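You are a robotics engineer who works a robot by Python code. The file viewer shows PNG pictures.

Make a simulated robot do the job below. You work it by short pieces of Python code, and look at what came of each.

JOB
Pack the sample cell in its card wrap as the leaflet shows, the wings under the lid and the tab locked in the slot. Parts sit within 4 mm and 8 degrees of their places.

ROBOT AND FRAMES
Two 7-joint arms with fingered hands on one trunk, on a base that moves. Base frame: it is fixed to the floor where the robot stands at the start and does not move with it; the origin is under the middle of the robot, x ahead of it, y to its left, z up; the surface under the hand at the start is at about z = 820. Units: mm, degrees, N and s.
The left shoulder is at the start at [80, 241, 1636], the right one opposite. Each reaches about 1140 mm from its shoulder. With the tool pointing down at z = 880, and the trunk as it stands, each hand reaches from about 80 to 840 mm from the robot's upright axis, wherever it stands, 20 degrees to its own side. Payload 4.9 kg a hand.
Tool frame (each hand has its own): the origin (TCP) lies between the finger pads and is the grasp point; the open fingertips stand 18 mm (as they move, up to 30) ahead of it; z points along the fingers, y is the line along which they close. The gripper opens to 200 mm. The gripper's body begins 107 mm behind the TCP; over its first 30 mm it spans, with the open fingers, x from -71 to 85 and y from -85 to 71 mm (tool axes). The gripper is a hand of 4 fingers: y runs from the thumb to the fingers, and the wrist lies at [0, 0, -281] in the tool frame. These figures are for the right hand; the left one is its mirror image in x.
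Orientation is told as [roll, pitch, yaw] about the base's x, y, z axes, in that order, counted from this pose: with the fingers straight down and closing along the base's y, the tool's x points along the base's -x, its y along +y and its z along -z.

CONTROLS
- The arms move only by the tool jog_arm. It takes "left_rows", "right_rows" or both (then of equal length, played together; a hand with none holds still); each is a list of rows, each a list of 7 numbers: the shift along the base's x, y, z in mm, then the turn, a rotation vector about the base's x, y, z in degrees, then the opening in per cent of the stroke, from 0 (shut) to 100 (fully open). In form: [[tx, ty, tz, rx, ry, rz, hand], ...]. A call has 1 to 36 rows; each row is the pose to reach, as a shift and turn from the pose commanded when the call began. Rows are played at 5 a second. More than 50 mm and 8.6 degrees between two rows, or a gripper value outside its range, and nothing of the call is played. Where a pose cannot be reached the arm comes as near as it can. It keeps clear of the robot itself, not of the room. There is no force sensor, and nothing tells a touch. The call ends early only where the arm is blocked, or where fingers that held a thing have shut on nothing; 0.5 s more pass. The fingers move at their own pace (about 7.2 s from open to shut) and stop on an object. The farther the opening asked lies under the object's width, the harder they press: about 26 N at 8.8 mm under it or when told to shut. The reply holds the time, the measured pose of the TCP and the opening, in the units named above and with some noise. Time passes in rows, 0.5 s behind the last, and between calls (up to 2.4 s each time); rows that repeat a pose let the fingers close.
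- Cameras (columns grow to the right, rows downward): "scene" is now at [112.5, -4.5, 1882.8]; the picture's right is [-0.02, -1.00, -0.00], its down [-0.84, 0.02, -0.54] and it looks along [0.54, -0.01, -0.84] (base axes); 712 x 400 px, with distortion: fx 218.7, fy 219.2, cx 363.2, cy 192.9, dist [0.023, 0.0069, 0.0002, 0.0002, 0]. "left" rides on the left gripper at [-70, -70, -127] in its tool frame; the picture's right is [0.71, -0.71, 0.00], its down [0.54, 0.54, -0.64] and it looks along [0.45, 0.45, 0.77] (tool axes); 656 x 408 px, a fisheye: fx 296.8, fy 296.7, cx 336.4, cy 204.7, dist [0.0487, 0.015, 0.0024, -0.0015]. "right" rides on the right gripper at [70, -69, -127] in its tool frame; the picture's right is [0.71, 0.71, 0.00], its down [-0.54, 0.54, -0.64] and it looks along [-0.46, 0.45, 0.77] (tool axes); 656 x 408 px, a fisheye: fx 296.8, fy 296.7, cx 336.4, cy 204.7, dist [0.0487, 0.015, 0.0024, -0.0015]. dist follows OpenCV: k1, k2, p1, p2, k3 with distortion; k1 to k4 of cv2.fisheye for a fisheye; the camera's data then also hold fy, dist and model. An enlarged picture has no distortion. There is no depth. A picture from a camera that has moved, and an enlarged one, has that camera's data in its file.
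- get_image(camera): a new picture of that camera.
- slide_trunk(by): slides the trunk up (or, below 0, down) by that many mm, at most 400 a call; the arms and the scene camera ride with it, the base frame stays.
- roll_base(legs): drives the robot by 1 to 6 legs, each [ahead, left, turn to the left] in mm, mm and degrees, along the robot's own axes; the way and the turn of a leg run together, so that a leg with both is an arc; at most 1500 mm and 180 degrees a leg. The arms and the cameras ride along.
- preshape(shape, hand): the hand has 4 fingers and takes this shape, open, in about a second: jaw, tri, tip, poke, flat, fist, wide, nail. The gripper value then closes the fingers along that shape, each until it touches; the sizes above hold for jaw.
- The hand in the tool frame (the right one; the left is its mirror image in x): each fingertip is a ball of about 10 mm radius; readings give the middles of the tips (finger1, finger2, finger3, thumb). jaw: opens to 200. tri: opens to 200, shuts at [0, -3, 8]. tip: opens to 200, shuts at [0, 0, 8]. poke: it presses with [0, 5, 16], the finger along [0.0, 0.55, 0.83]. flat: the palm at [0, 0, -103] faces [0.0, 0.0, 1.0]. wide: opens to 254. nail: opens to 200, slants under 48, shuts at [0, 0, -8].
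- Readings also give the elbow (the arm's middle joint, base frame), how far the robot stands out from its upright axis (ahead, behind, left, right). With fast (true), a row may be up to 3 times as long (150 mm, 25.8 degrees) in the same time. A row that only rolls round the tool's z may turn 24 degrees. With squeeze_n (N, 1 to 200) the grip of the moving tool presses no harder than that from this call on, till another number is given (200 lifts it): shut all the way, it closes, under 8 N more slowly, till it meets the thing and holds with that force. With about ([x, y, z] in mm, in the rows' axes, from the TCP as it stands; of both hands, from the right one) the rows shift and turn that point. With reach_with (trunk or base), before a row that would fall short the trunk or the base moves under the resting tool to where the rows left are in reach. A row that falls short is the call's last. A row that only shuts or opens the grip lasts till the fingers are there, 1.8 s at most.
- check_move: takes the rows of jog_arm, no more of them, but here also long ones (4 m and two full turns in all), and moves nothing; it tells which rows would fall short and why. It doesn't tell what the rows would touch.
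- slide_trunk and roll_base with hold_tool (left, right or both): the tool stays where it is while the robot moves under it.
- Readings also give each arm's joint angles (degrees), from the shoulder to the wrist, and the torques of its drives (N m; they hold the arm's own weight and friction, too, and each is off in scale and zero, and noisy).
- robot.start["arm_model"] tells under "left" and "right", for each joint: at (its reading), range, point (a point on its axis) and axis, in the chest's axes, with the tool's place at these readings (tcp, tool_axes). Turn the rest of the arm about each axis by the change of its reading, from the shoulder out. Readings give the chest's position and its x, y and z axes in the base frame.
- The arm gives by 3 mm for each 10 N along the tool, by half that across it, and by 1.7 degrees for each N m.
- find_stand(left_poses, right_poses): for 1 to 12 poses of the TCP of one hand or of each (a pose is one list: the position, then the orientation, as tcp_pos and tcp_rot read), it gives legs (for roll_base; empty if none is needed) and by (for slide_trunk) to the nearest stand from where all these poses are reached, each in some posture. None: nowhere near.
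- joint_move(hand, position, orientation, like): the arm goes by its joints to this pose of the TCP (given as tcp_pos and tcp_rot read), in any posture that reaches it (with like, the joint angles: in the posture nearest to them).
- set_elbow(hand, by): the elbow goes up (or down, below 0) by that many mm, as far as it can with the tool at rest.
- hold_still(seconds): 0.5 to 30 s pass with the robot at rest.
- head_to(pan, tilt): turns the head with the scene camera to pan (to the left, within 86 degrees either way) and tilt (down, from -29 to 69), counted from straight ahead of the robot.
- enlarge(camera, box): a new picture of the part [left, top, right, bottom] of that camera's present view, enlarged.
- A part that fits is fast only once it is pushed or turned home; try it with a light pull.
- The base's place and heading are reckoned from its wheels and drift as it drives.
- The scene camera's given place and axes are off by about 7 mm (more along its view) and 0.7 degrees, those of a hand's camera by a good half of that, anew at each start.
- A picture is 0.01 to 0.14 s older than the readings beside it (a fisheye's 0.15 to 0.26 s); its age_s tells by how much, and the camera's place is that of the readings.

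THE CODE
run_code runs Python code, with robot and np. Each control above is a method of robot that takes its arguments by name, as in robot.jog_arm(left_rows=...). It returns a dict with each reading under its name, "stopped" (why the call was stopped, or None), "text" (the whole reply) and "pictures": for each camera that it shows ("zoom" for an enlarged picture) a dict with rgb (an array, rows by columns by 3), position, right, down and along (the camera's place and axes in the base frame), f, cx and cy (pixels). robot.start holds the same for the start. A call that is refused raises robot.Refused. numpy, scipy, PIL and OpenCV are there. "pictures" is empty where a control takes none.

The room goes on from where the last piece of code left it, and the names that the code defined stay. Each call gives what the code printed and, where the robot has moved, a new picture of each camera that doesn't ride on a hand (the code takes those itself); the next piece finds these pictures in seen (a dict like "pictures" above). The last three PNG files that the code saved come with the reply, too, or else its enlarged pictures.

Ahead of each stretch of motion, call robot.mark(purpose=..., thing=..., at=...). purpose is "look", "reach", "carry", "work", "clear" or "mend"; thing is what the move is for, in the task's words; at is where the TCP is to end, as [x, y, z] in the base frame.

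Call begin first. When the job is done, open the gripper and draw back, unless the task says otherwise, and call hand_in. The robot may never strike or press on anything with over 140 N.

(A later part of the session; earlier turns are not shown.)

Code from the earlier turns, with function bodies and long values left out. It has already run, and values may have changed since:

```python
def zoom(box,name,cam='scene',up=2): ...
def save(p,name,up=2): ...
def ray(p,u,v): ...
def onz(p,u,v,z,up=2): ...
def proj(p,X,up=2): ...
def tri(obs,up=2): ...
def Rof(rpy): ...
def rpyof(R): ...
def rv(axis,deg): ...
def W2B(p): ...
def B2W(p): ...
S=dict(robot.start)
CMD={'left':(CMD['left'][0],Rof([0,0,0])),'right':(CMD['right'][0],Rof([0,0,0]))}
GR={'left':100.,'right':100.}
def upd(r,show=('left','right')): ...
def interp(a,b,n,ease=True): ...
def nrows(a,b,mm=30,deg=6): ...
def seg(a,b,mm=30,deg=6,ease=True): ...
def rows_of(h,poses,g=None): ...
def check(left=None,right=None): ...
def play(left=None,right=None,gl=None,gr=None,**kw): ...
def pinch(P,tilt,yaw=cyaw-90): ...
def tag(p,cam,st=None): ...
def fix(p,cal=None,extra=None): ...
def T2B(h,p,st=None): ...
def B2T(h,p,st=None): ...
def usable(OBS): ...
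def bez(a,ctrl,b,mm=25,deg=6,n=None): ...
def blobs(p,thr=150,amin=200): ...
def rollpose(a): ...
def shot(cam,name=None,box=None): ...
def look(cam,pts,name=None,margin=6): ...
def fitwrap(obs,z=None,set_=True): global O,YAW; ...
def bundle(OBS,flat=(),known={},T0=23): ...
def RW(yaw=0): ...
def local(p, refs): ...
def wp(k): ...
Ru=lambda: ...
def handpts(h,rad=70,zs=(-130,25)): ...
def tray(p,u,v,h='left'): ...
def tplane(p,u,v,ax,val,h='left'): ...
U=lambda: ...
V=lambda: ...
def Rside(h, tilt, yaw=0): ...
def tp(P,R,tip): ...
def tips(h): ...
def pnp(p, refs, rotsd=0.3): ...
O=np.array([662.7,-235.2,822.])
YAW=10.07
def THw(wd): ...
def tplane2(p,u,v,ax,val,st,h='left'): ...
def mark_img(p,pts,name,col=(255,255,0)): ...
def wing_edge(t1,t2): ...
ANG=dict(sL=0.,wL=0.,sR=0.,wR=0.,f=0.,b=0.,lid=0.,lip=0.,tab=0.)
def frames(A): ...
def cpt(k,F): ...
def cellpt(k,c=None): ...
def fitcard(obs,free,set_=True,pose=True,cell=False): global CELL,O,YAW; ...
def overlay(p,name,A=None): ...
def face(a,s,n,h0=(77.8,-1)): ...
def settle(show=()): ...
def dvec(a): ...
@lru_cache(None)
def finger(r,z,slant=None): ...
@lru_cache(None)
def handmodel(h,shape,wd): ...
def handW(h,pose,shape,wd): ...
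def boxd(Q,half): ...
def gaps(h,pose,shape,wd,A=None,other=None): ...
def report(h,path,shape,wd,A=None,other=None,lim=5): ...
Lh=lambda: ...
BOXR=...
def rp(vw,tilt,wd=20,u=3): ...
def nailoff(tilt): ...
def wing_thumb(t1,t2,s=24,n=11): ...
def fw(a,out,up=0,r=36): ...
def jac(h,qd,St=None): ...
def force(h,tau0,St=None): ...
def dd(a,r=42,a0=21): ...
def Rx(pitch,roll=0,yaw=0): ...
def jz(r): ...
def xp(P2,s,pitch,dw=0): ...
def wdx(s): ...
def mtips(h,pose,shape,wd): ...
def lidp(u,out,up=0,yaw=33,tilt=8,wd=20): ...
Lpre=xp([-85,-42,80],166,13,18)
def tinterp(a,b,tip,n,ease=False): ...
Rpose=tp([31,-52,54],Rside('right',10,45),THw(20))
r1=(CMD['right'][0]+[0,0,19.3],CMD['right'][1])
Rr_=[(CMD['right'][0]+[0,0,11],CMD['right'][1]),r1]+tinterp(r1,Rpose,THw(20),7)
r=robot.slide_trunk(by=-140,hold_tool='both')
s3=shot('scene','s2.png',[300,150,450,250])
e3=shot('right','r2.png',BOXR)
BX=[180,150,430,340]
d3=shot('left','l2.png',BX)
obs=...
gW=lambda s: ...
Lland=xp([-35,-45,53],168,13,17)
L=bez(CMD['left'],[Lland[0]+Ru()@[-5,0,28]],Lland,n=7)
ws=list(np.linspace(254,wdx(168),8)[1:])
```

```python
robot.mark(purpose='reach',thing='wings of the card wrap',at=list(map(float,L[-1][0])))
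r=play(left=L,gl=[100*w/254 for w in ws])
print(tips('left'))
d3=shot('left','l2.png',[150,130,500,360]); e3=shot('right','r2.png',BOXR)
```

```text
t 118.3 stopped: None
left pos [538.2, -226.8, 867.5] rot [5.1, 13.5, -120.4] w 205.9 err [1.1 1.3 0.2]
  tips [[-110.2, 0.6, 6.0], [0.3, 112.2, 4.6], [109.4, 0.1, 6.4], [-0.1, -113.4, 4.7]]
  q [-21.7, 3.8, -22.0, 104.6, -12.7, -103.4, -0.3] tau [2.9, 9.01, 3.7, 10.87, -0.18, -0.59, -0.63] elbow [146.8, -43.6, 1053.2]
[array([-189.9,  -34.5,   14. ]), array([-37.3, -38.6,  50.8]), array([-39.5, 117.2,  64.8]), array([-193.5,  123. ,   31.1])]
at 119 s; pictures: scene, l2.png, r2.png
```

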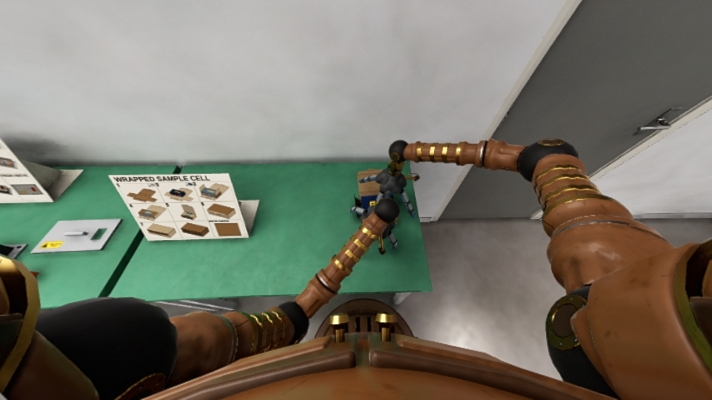

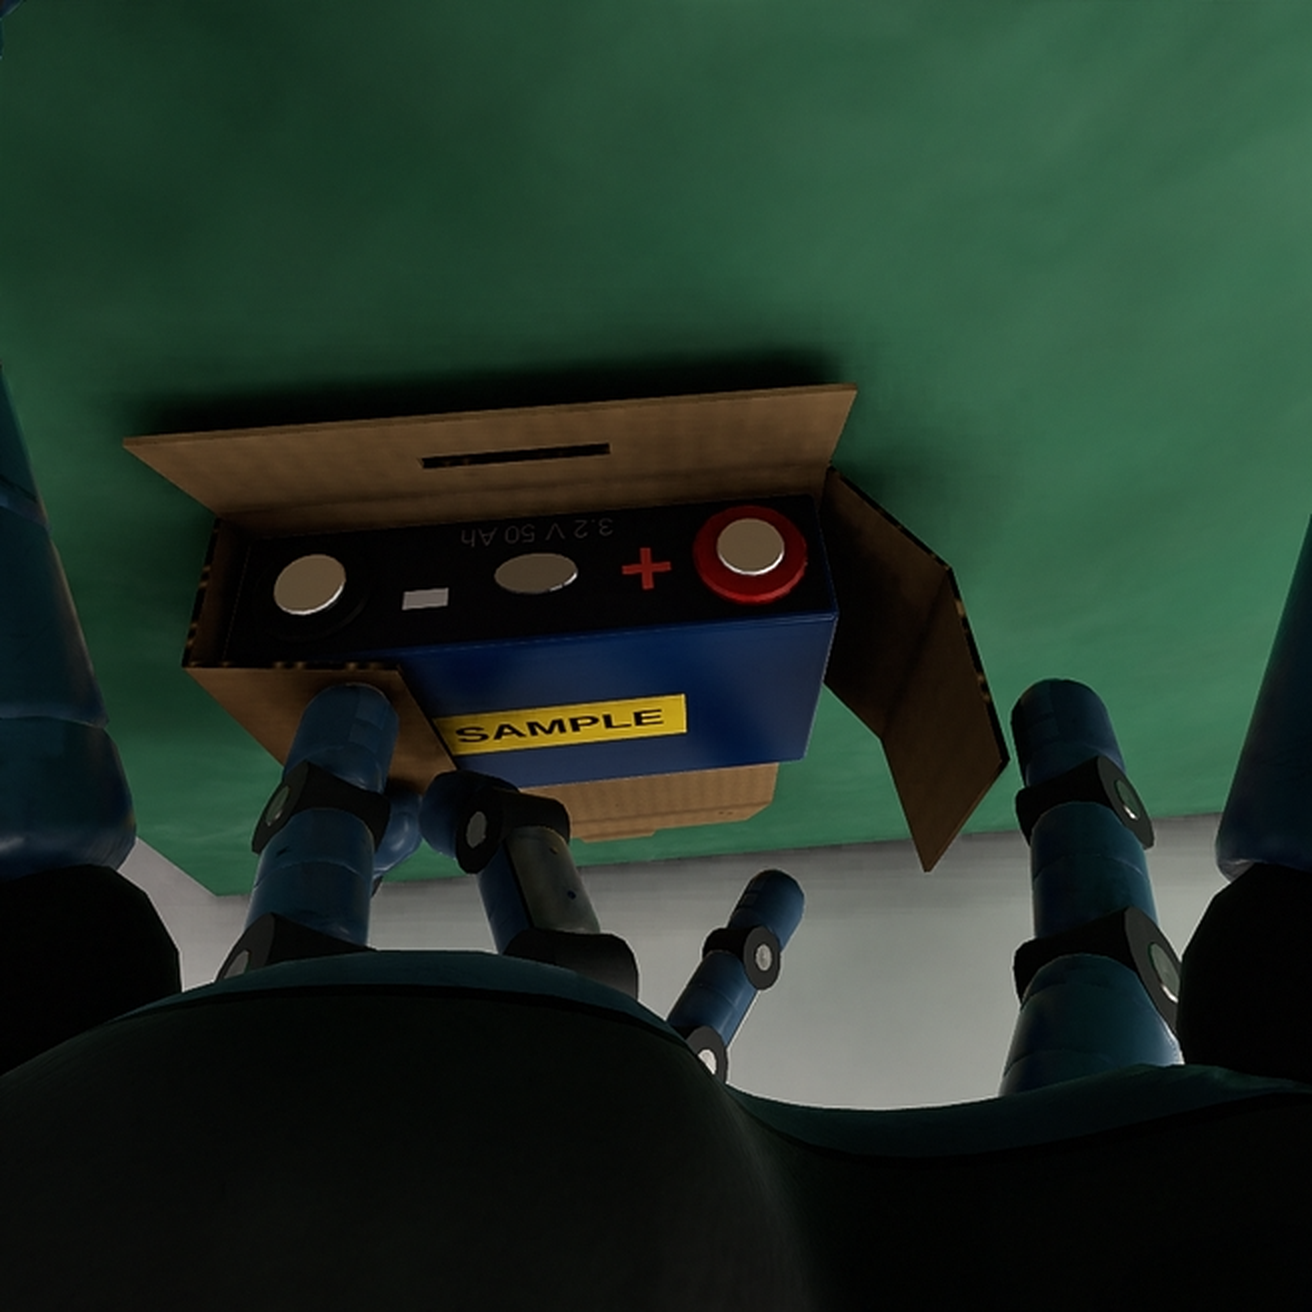

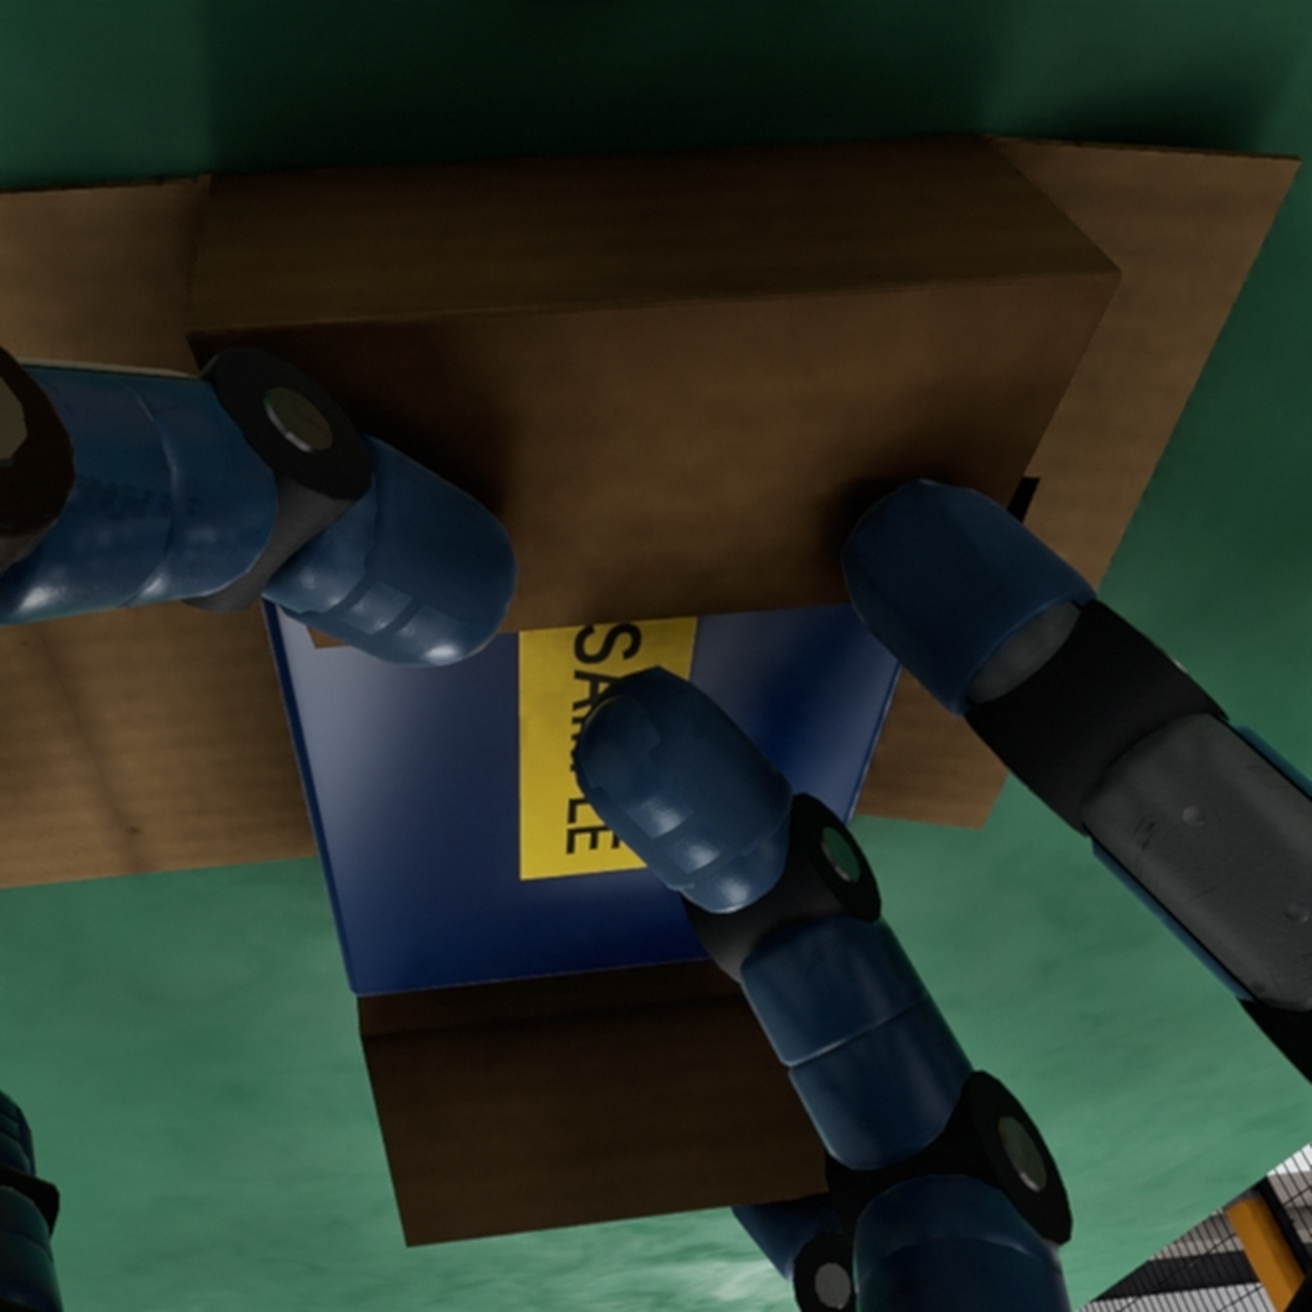

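```python
def wball(t1,t2,s):
    root=face(t1,41.2,0); return face(t1+t2,s,11,root)
KW=np.array([wball(*k) for k in ((57,29,33),(70,38,33),(82,50,33),(89,64,33),(91,77,33),(92,88,32))]); print(KW)
def f3w(v): return float(np.interp(v,KW[::-1,0],KW[::-1,1]))
def wingpose(s,v2=-45,u=-35,w2=52.3):
    dw=f3w(v2+s)-51.2; pitch=np.degrees(np.arcsin((52-11.5)/s)); return xp([u,v2,w2],s,pitch,dw)
ss=np.linspace(157,120,9)[1:]; v2s=np.linspace(-40,-46,9)[1:]
L=[wingpose(s,v2,-36.5) for s,v2 in zip(ss,v2s)]; gs=list(np.linspace(85.7,75,9)[1:])
report('left',L,'jaw',[wdx(s) for s in ss],dict(ANG,wR=88),('right',CMD['right'],'nail',20),lim=6)
robot.mark(purpose='work',thing='left wing of the card wrap',at=list(map(float,wingpose(91)[0])))
r=play(left=L,gl=gs)
print(tips('left'))
d3=shot('left','l2.png',[150,130,500,360]); e3=shot('right','r2.png',BOXR)
```

```text
[[113.5  65.7]
 [ 92.2  72.5]
 [ 69.6  71.7]
 [ 54.1  65. ]
 [ 47.1  57.8]
 [ 44.4  51.2]]
left f3.dist-wL -10.6@1; f3.tip-wL -8.4@1; f2.tip-wR 1.6@4; f2.tip-cell 2.3@6; f1.tip-table 4.1@1; f3.mid-wL 5.2@0
t 120.9 stopped: None
left pos [566.4, -247.0, 874.5] rot [7.6, 20.5, -120.9] w 182.6 err [ 1.9 -0.2  2.4]
  tips [[-86.4, -0.2, 13.3], [1.6, 93.2, 12.2], [89.7, 0.0, 13.1], [0.2, -94.8, 10.3]]
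  q [-24.2, 6.9, -24.5, 100.6, -18.8, -101.0, 2.1] tau [1.84, 8.66, 3.93, 9.77, 0.84, -0.19, -0.57] elbow [163.1, -50.4, 1057.7]
[array([-147.1,  -40.1,    9.9]), array([-26.8, -51.3,  53.3]), array([-29.6,  75.6,  71.8]), array([-153.1,   86.3,   31.3])]
at 122 s; pictures: scene, l2.png, r2.png
```

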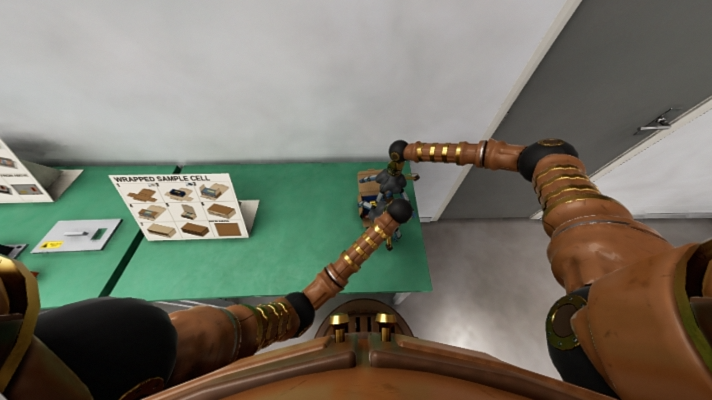

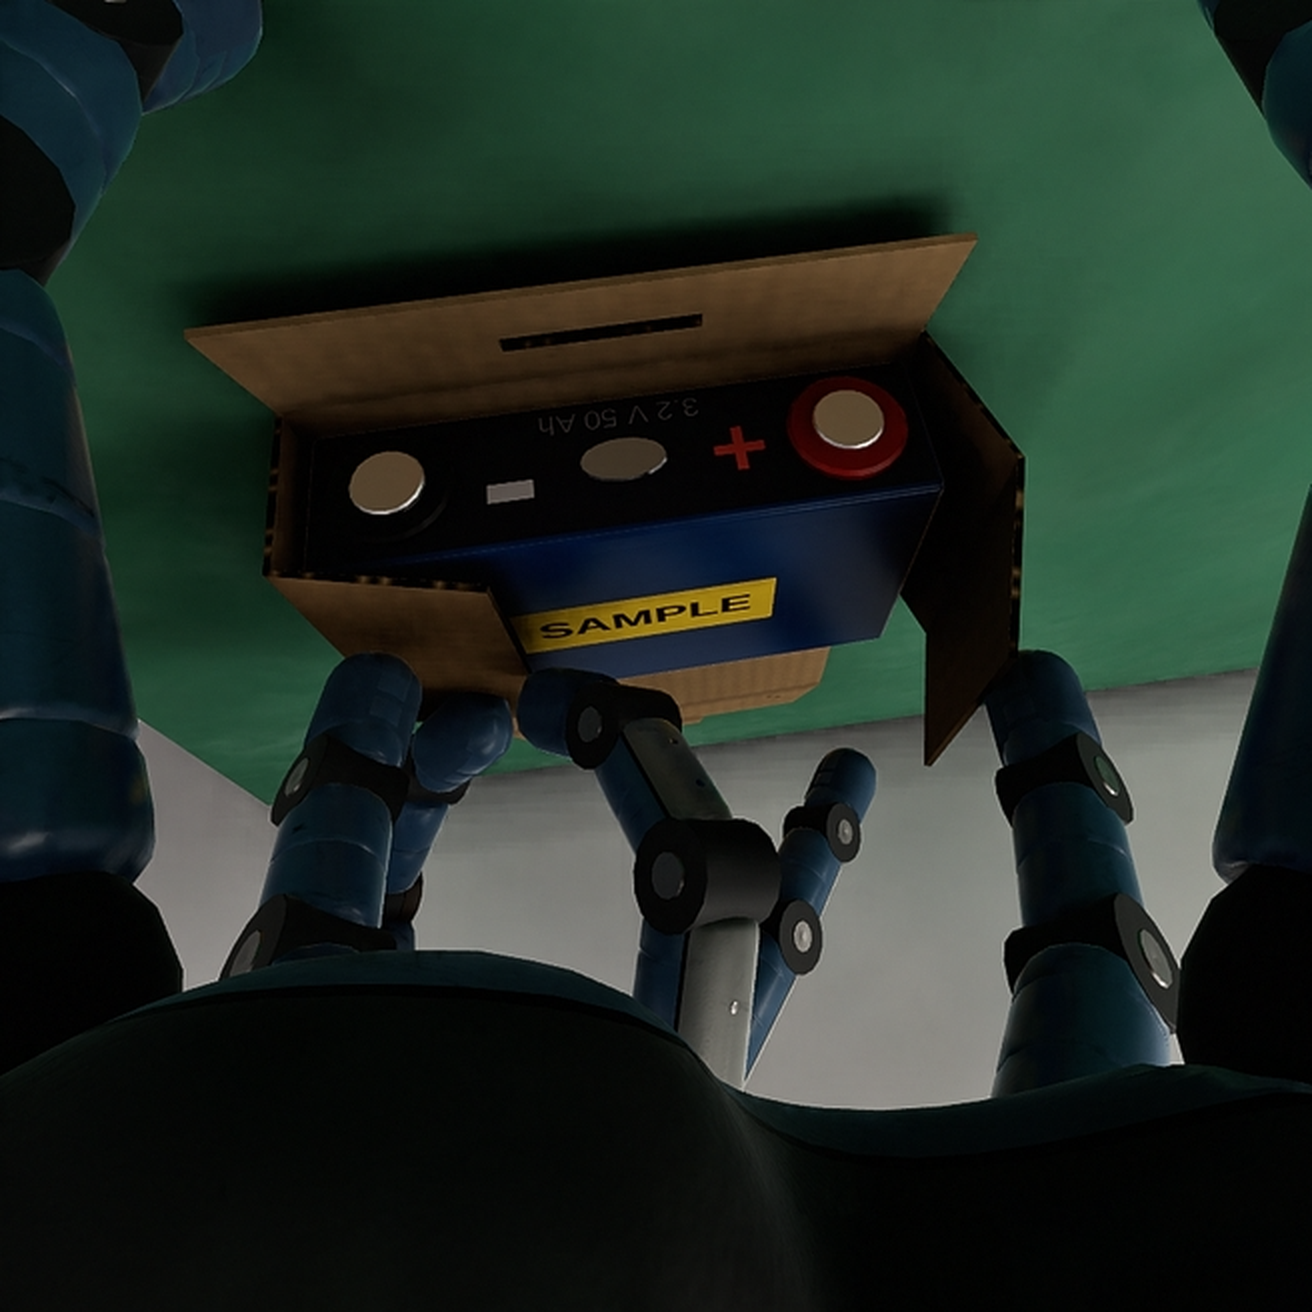

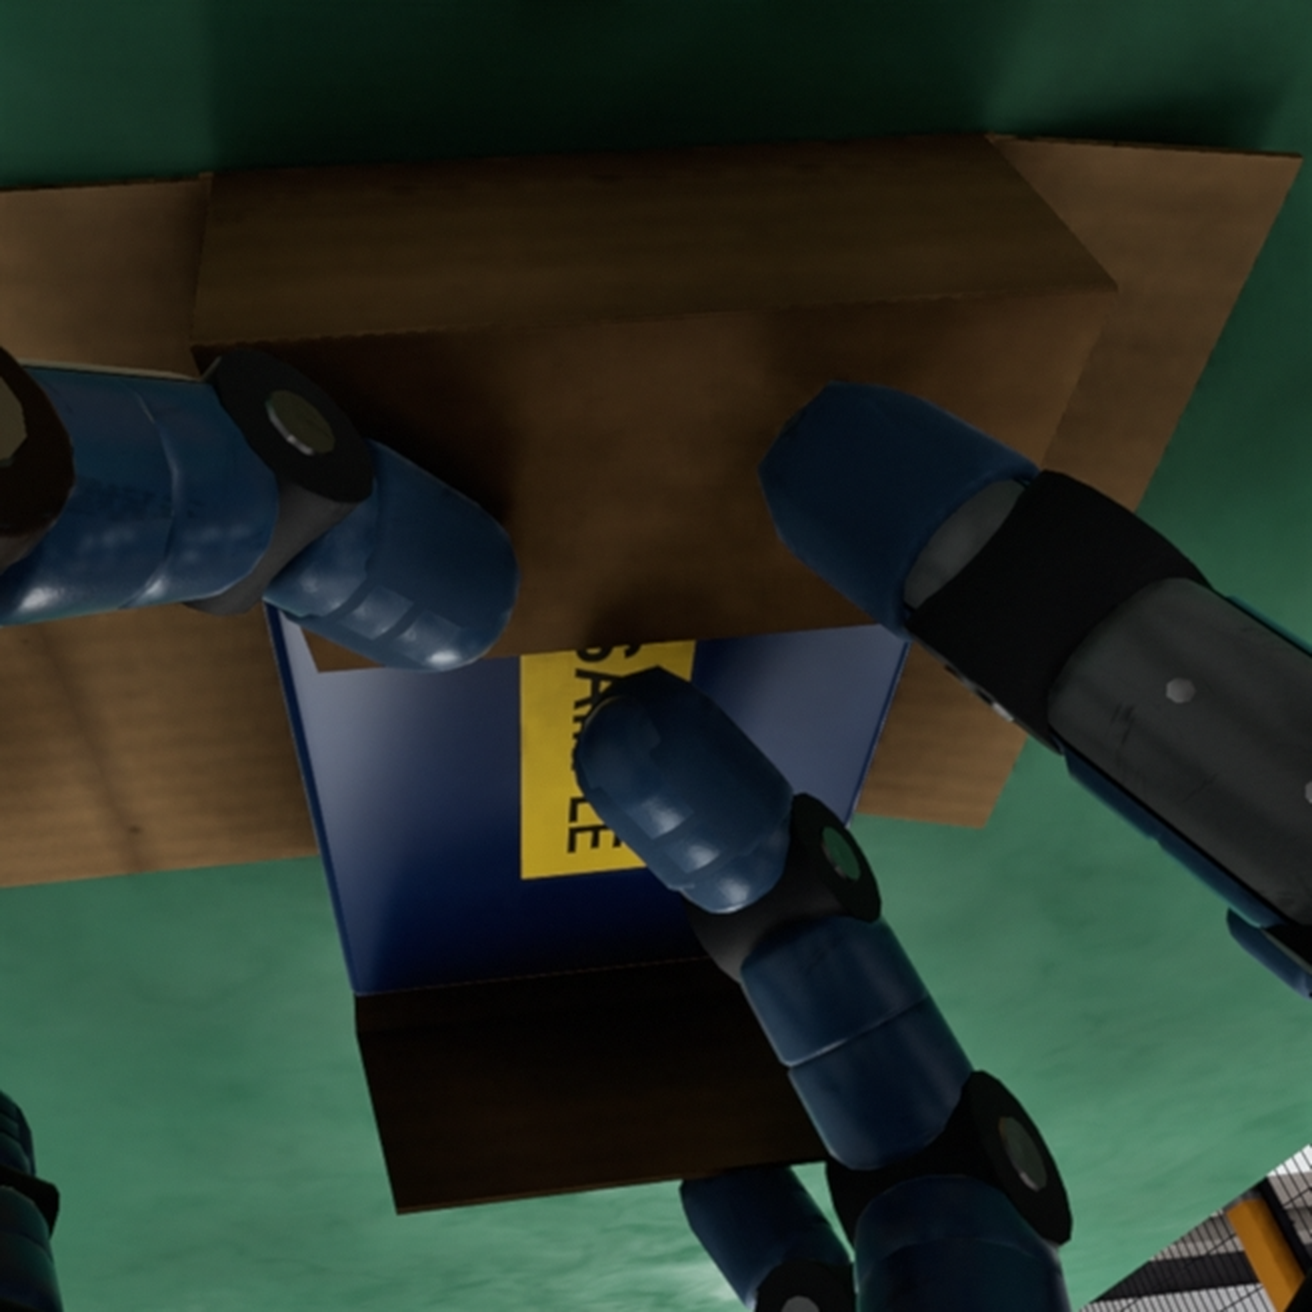

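```python
r=robot.get_image(camera='left'); print({k:v for k,v in r.items() if k not in('pictures',)})
d3=shot('left','l2.png',[150,130,500,360]); e3=shot('right','r2.png',BOXR)
```

```text
{'stopped': None, 'text': 'taken', 'taken': ''}
at 122 s; pictures: l2.png, r2.png
```

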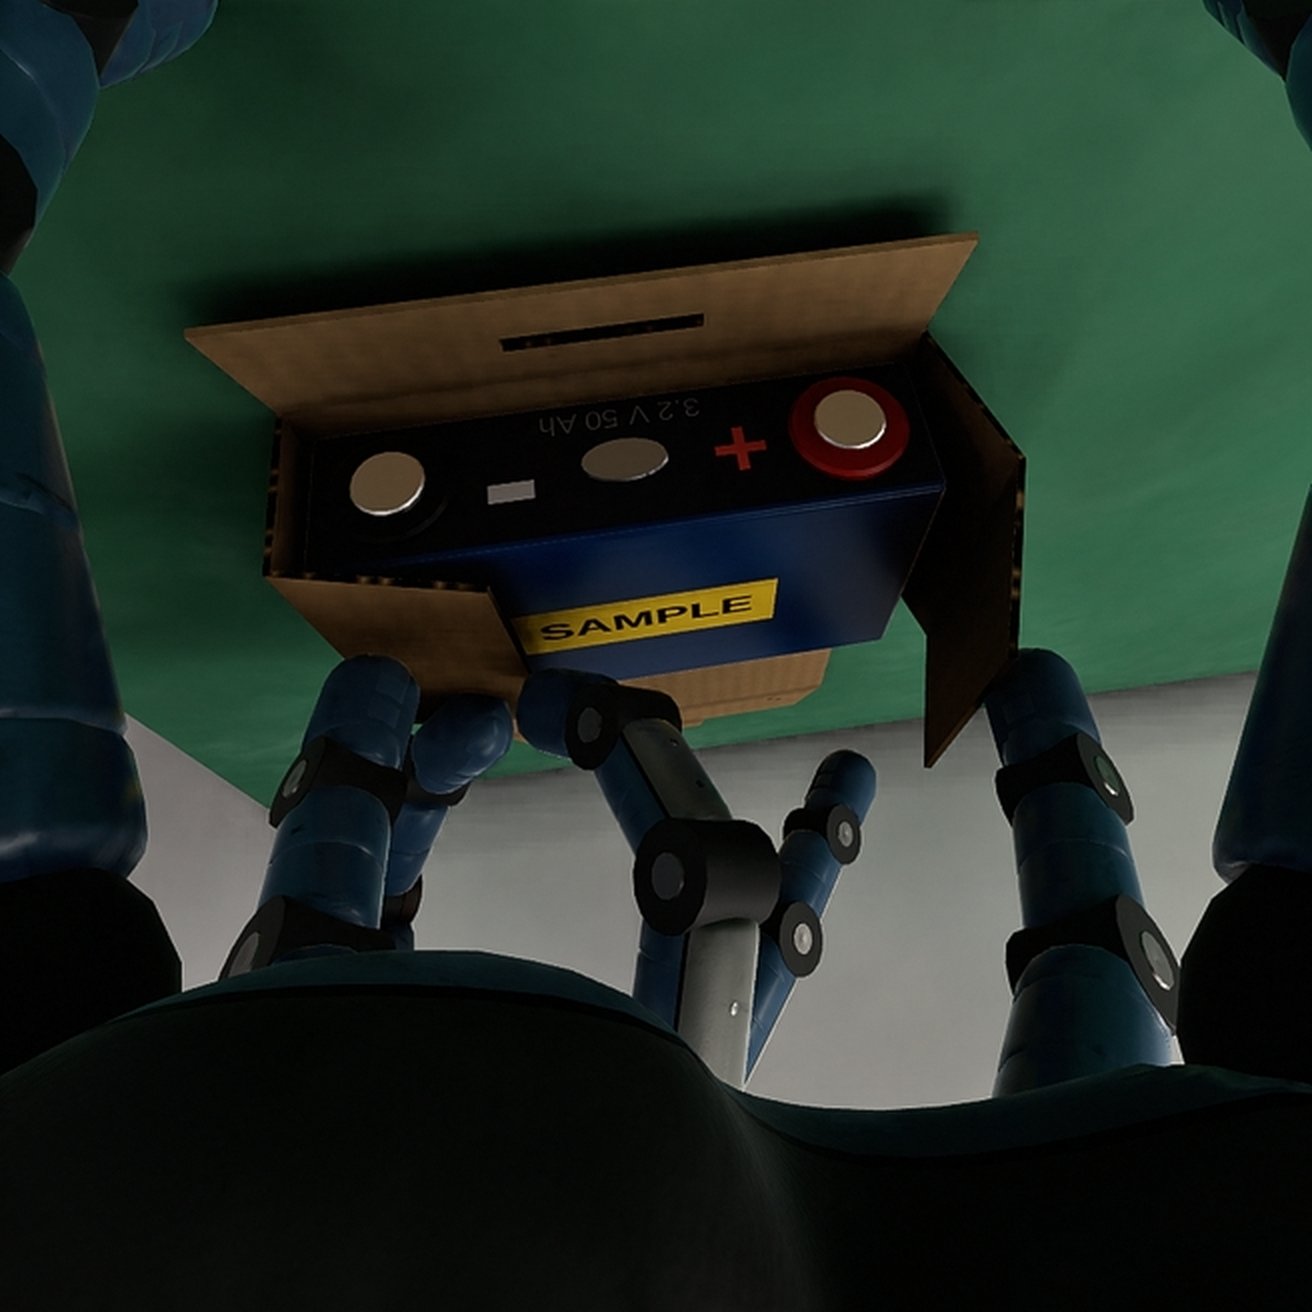

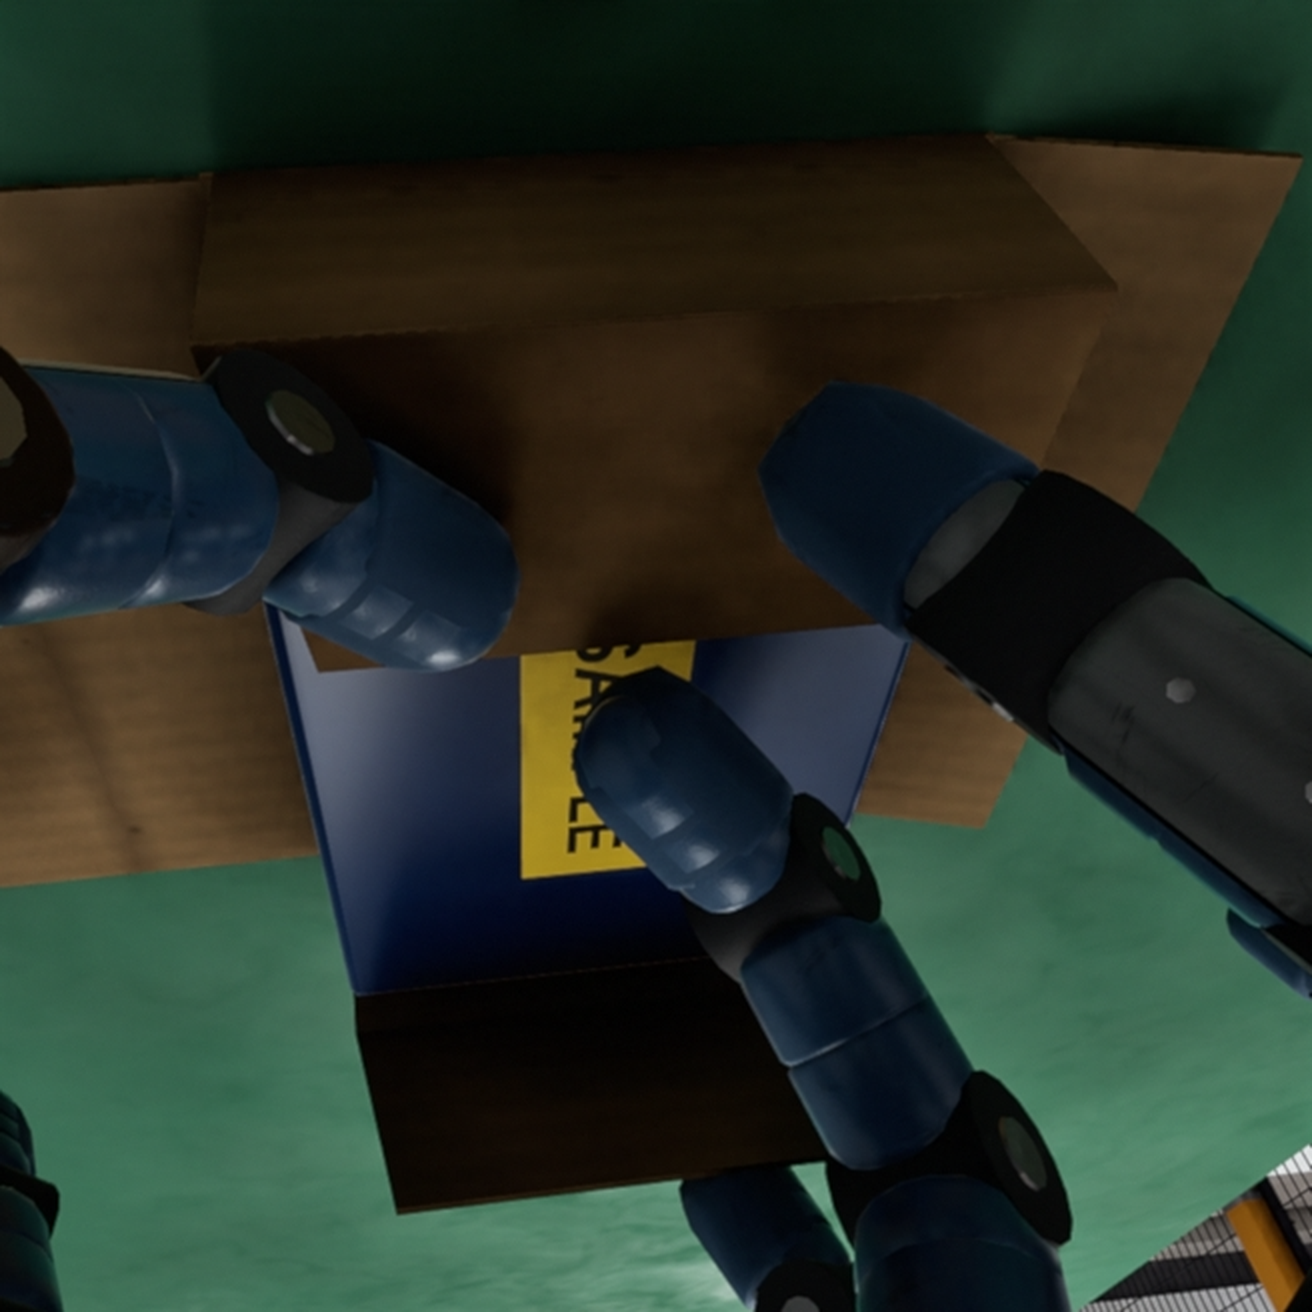

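```python
settle(('left',)); print(tips('left')); print(S['text'])
```

```text
t 122.0 stopped: None
left pos [567.4, -246.4, 874.3] rot [7.0, 19.9, -120.9] w 191.4 err [2.9 0.4 2.2]
  tips [[-109.1, -0.1, 6.7], [-0.5, 106.0, 8.3], [105.9, 0.3, 8.5], [0.3, -105.0, 7.6]]
  q [-24.1, 7.3, -24.3, 100.3, -18.1, -101.6, 2.1] tau [0.48, 8.95, 3.16, 9.59, 0.36, -0.32, -0.57] elbow [166.0, -49.6, 1056.7]
[array([-163.6,  -56. ,    8.9]), array([-19.6, -62.1,  56.5]), array([-18.9,  85.9,  80.4]), array([-160.2,   93.5,   33.3])]
clock: 122.0
left_tcp_pos: [567.4, -246.4, 874.3]
left_tcp_rot: [7.0, 19.9, -120.9]
left_width: 191.4
left_shape: wide
left_fingertips: [[-109.1, -0.1, 6.7], [-0.5, 106.0, 8.3], [105.9, 0.3, 8.5], [0.3, -105.0, 7.6]]
left_joint angles: [-24.1, 7.3, -24.3, 100.3, -18.1, -101.6, 2.1]
left_joint torques: [0.48, 8.95, 3.16, 9.59, 0.36, -0.32, -0.57]
left_elbow: [166.0, -49.6, 1056.7]
right_tcp_pos: [684.8, -269.5, 872.3]
right_tcp_rot: [10.3, 0.0, 59.4]
right_width: 20.3
right_shape: nail
right_fingertips: [[145.3, -0.6, -13.0], [0.4, 19.1, -7.9], [-146.2, -0.3, -13.1], [-0.1, -19.4, -8.1]]
right_joint angles: [34.5, 70.8, -114.2, 86.0, 81.7, -64.4, -84.5]
right_joint torques: [0.41, 26.02, 11.46, 0.66, 0.23, 0.23, 0.07]
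right_elbow: [555.1, -628.5, 1334.9]
trunk travel left (down, up): [-514.0, 326.0]
robot x, y, heading: [41.8, -264.9, 9.8]
stands out: [744.0, 300.0, 343.0, 532.0]
chest position: [48.7, -264.8, 1496.3]
chest axes: [[0.9857, 0.1687, -0.0037], [-0.1687, 0.9857, 0.001], [0.0038, -0.0004, 1.0]]
head pan, tilt: [-1.1, 57.0]
at 122 s; pictures: scene
```

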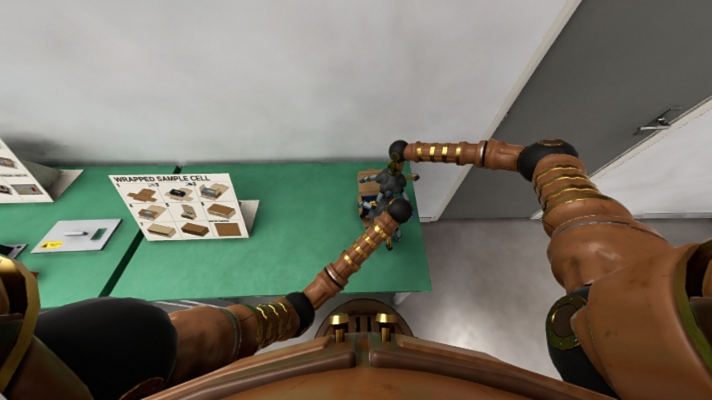

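```python
n=13
ss=np.linspace(149,94,n+1)[1:]; v2s=np.linspace(-62,-47.5,n+1)[1:]; us=np.linspace(-21,-35,n+1)[1:]
w2s=np.interp(np.arange(n),[0,4,n-1],[57,55,52])
L=[]
for i,(s,v2,u,w2) in enumerate(zip(ss,v2s,us,w2s)):
    w3=f3w(v2+s-2*i/(n-1))+max(0,6-2*i)+0.8
    L.append(xp([u,v2,w2],s,np.degrees(np.arcsin((w2-np.interp(i,[0,2,n-1],[10,13,15]))/s)),w3-w2))
report('left',L,'jaw',[wdx(s) for s in ss],dict(ANG,wR=88),('right',CMD['right'],'nail',20),lim=6)
robot.mark(purpose='work',thing='wings of the card wrap',at=list(map(float,L[-1][0])))
r=play(left=L,gl=[gW(s) for s in ss])
print(tips('left'))
settle(('left',)); print(tips('left'))
d3=shot('left','l2.png',[150,130,500,360]); e3=shot('right','r2.png',BOXR)
```

```text
left f2.tip-wR 1.3@12; f2.tip-cell 2.0@12; f3.tip-cell 2.3@12; f1.tip-table 2.5@0; f2.mid-otherhand 19.3@8; f2.prox-otherhand 20.3@8
t 125.1 stopped: None
left pos [582.5, -256.4, 864.4] rot [17.0, 16.6, -118.0] w 122.6 err [0.2 2.1 1.4]
  tips [[-66.8, -0.2, 7.7], [1.4, 69.2, 7.6], [90.4, -0.1, 8.3], [-0.1, -67.4, 7.5]]
  q [-22.7, 3.6, -23.2, 102.3, -16.8, -90.3, 3.6] tau [2.43, 9.05, 3.41, 11.97, -0.23, 0.52, -0.64] elbow [139.5, -44.5, 1053.2]
[array([-120.9,  -45.6,   16.2]), array([-31.8, -46.4,  55.2]), array([-18.9,  65.5,  60.6]), array([-121.4,   49.1,   16.6])]
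t 126.0 stopped: None
left pos [583.0, -257.5, 864.5] rot [17.0, 16.6, -118.1] w 111.2 err [0.7 1.  1.5]
  tips [[-65.5, -0.1, 7.7], [-0.5, 66.8, 8.2], [62.2, 0.9, 7.3], [0.3, -66.2, 8.6]]
  q [-22.7, 3.4, -23.2, 102.4, -16.9, -90.1, 3.4] tau [2.33, 9.09, 3.54, 10.07, 0.67, 0.3, -0.49] elbow [143.9, -41.9, 1053.0]
[array([-119.9,  -45.8,   16.7]), array([-34.2, -47.4,  53.6]), array([-36.6,  43.6,  53.8]), array([-119.6,   47.4,   16.2])]
at 126 s; pictures: scene, l2.png, r2.png
```

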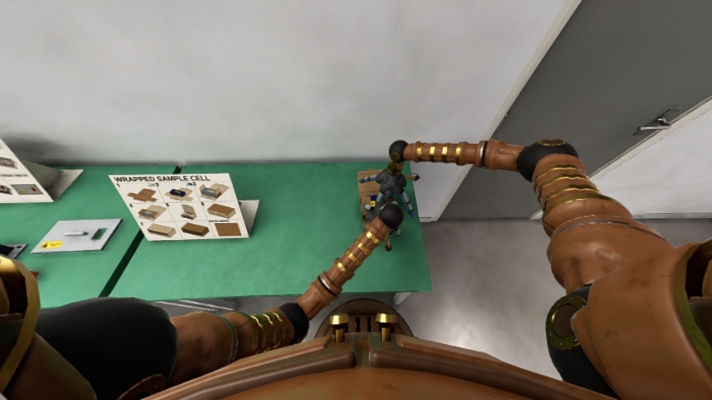

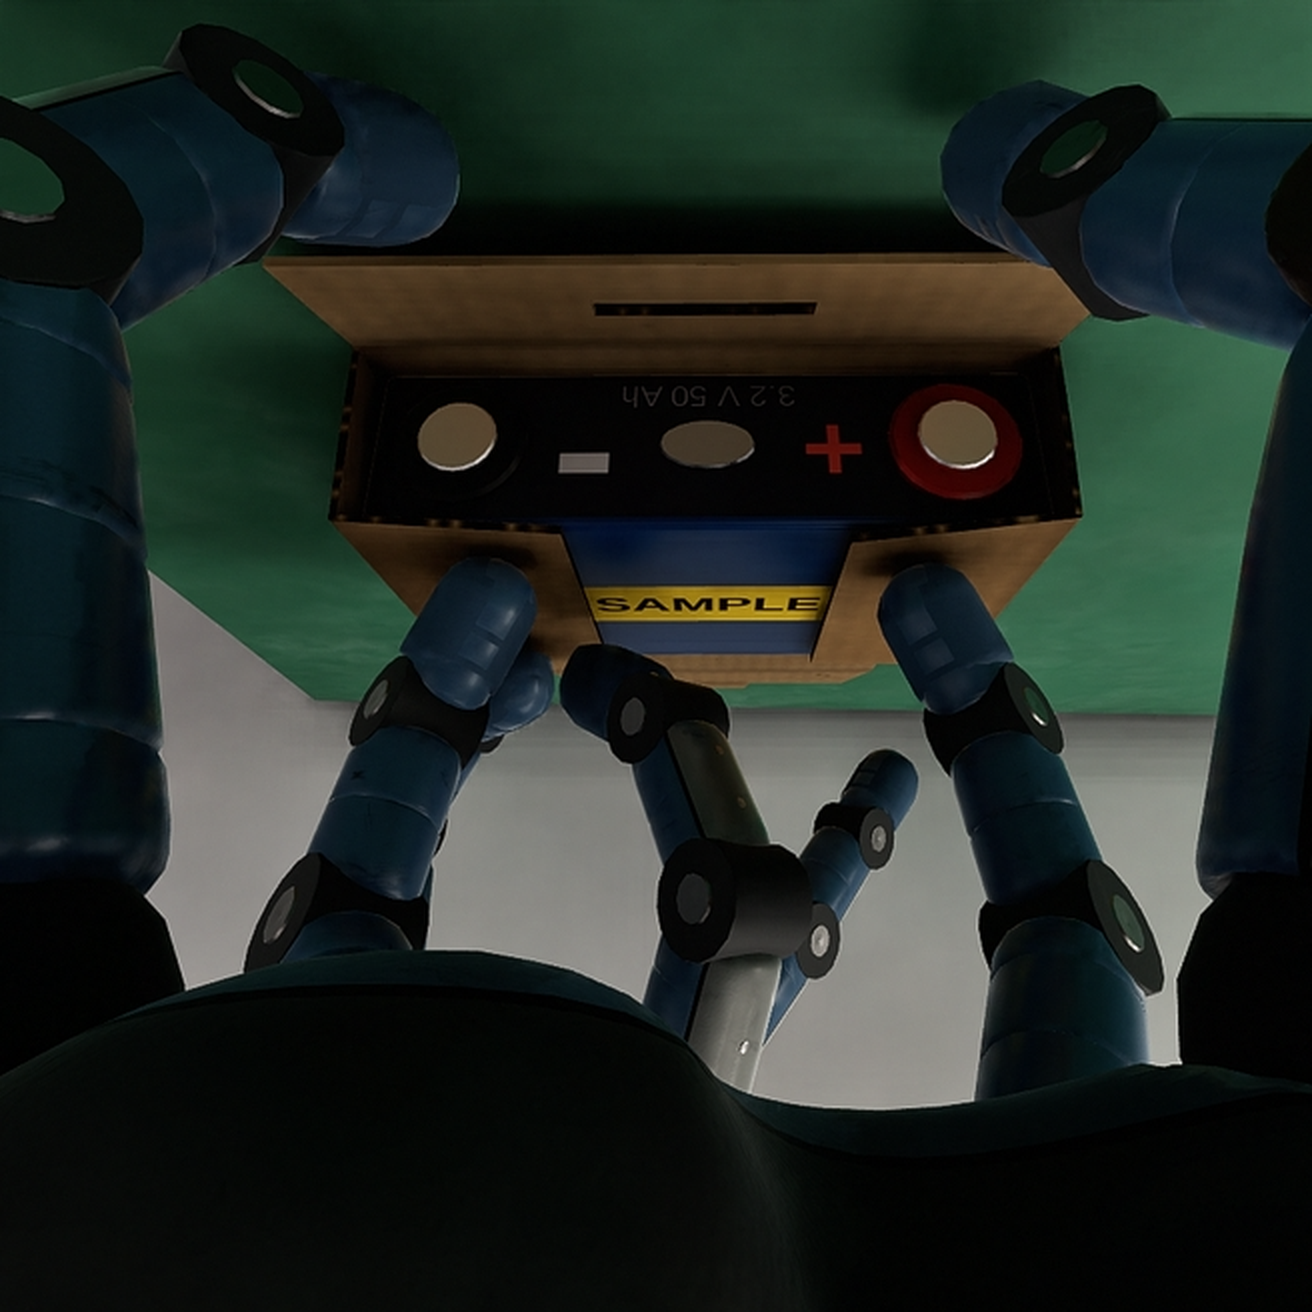

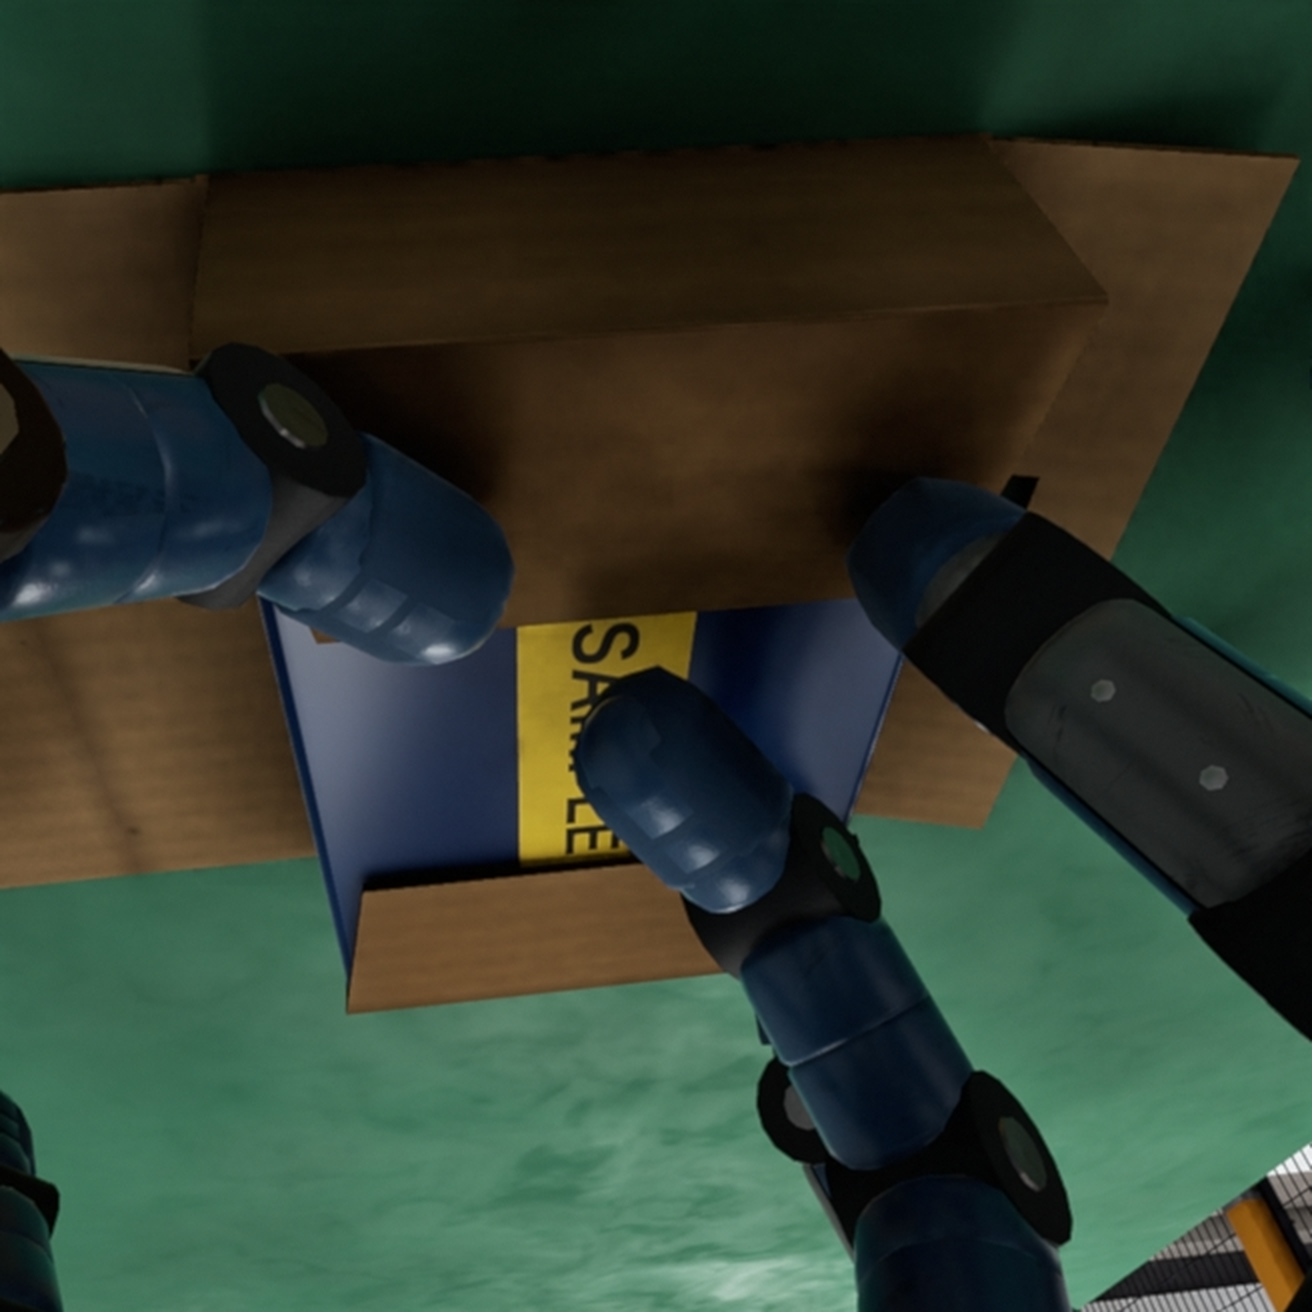

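```python
ANG.update(sL=92,wL=86,sR=94,wR=85)
tauL0=np.array([2.4,9.1,3.6,11.9,-0.2,0.5,-0.6])
Lhold=CMD['left']
Rh=lidp(160,9,5)
Rr_=bez(CMD['right'],[CMD['right'][0]+Ru()@[10,-5,22],Rh[0]+Ru()@[-10,0,55]],Rh,n=9)
report('right',Rr_,'nail',20,None,('left',Lhold,'jaw',113),lim=8)
L=[(Lhold[0]-[0,0,d],Lhold[1]) for d in (1.5,3,5,7,9,11,12)]
if check(right=Rr_):
    robot.mark(purpose='reach',thing='lid of the card wrap',at=list(map(float,Rr_[-1][0])))
    r=play(left=L,right=Rr_)
    print(tips('left'),tips('right')); print(force('left',tauL0))
    d3=shot('left','l2.png',[150,130,500,360]); s3=shot('scene','s2.png',[300,150,450,250]); e3=shot('right','r2.png',BOXR)
```

```text
right th.tip-table 4.3@8; th.dist-table 5.2@8; f2.tip-lid 7.9@8; f3.tip-wall 13.4@8; f3.dist-wall 15.8@8
every row is in reach
right fingertips at the last pose, as now bent (base frame): [[730.0, -382.0, 844.0], [814.0, -262.0, 841.0], [927.0, -167.0, 843.0], [843.0, -288.0, 836.0]]
t 129.1 stopped: None
left pos [585.3, -259.3, 860.9] rot [19.0, 17.7, -117.3] w 113.1 err [ 3.  -0.8  9.9]
  tips [[-65.5, -0.1, 7.7], [0.9, 67.3, 8.3], [69.9, 0.3, 8.8], [0.3, -66.2, 8.6]]
  q [-22.9, 2.8, -23.5, 102.2, -18.7, -88.0, 4.5] tau [3.86, 1.86, 4.77, 1.07, 2.4, -2.81, -0.61] elbow [137.4, -46.4, 1048.4]
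right pos [830.2, -271.6, 830.5] rot [8.2, 0.1, 47.3] w 20.3 err [2.2 1.2 1.3]
  tips [[145.3, -0.6, -13.0], [0.4, 19.1, -7.9], [-146.2, -0.3, -13.1], [-0.1, -19.4, -8.1]]
  q [20.8, 65.9, -105.5, 49.9, 89.0, -64.0, -96.8] tau [0.78, 32.49, 8.56, -1.14, 0.34, 0.3, 0.07] elbow [564.8, -528.5, 1303.5]
[array([-116.9,  -48.5,   12. ]), array([-31.4, -48.8,  52.6]), array([-30.2,  47.4,  52.3]), array([-117. ,   44.8,   10.7])] [array([  34.7, -156. ,   21.5]), array([145.5, -60.4,  19. ]), array([279.5,   2.3,  21.2]), array([166.5, -92.2,  13.8])]
(array([ -0.9,   2.7, -19.2]), array([ 0.6,  4.5,  0.5, -0.9,  1.2, -1. , -0. ]))
at 129 s; pictures: scene, l2.png, s2.png, r2.png
```

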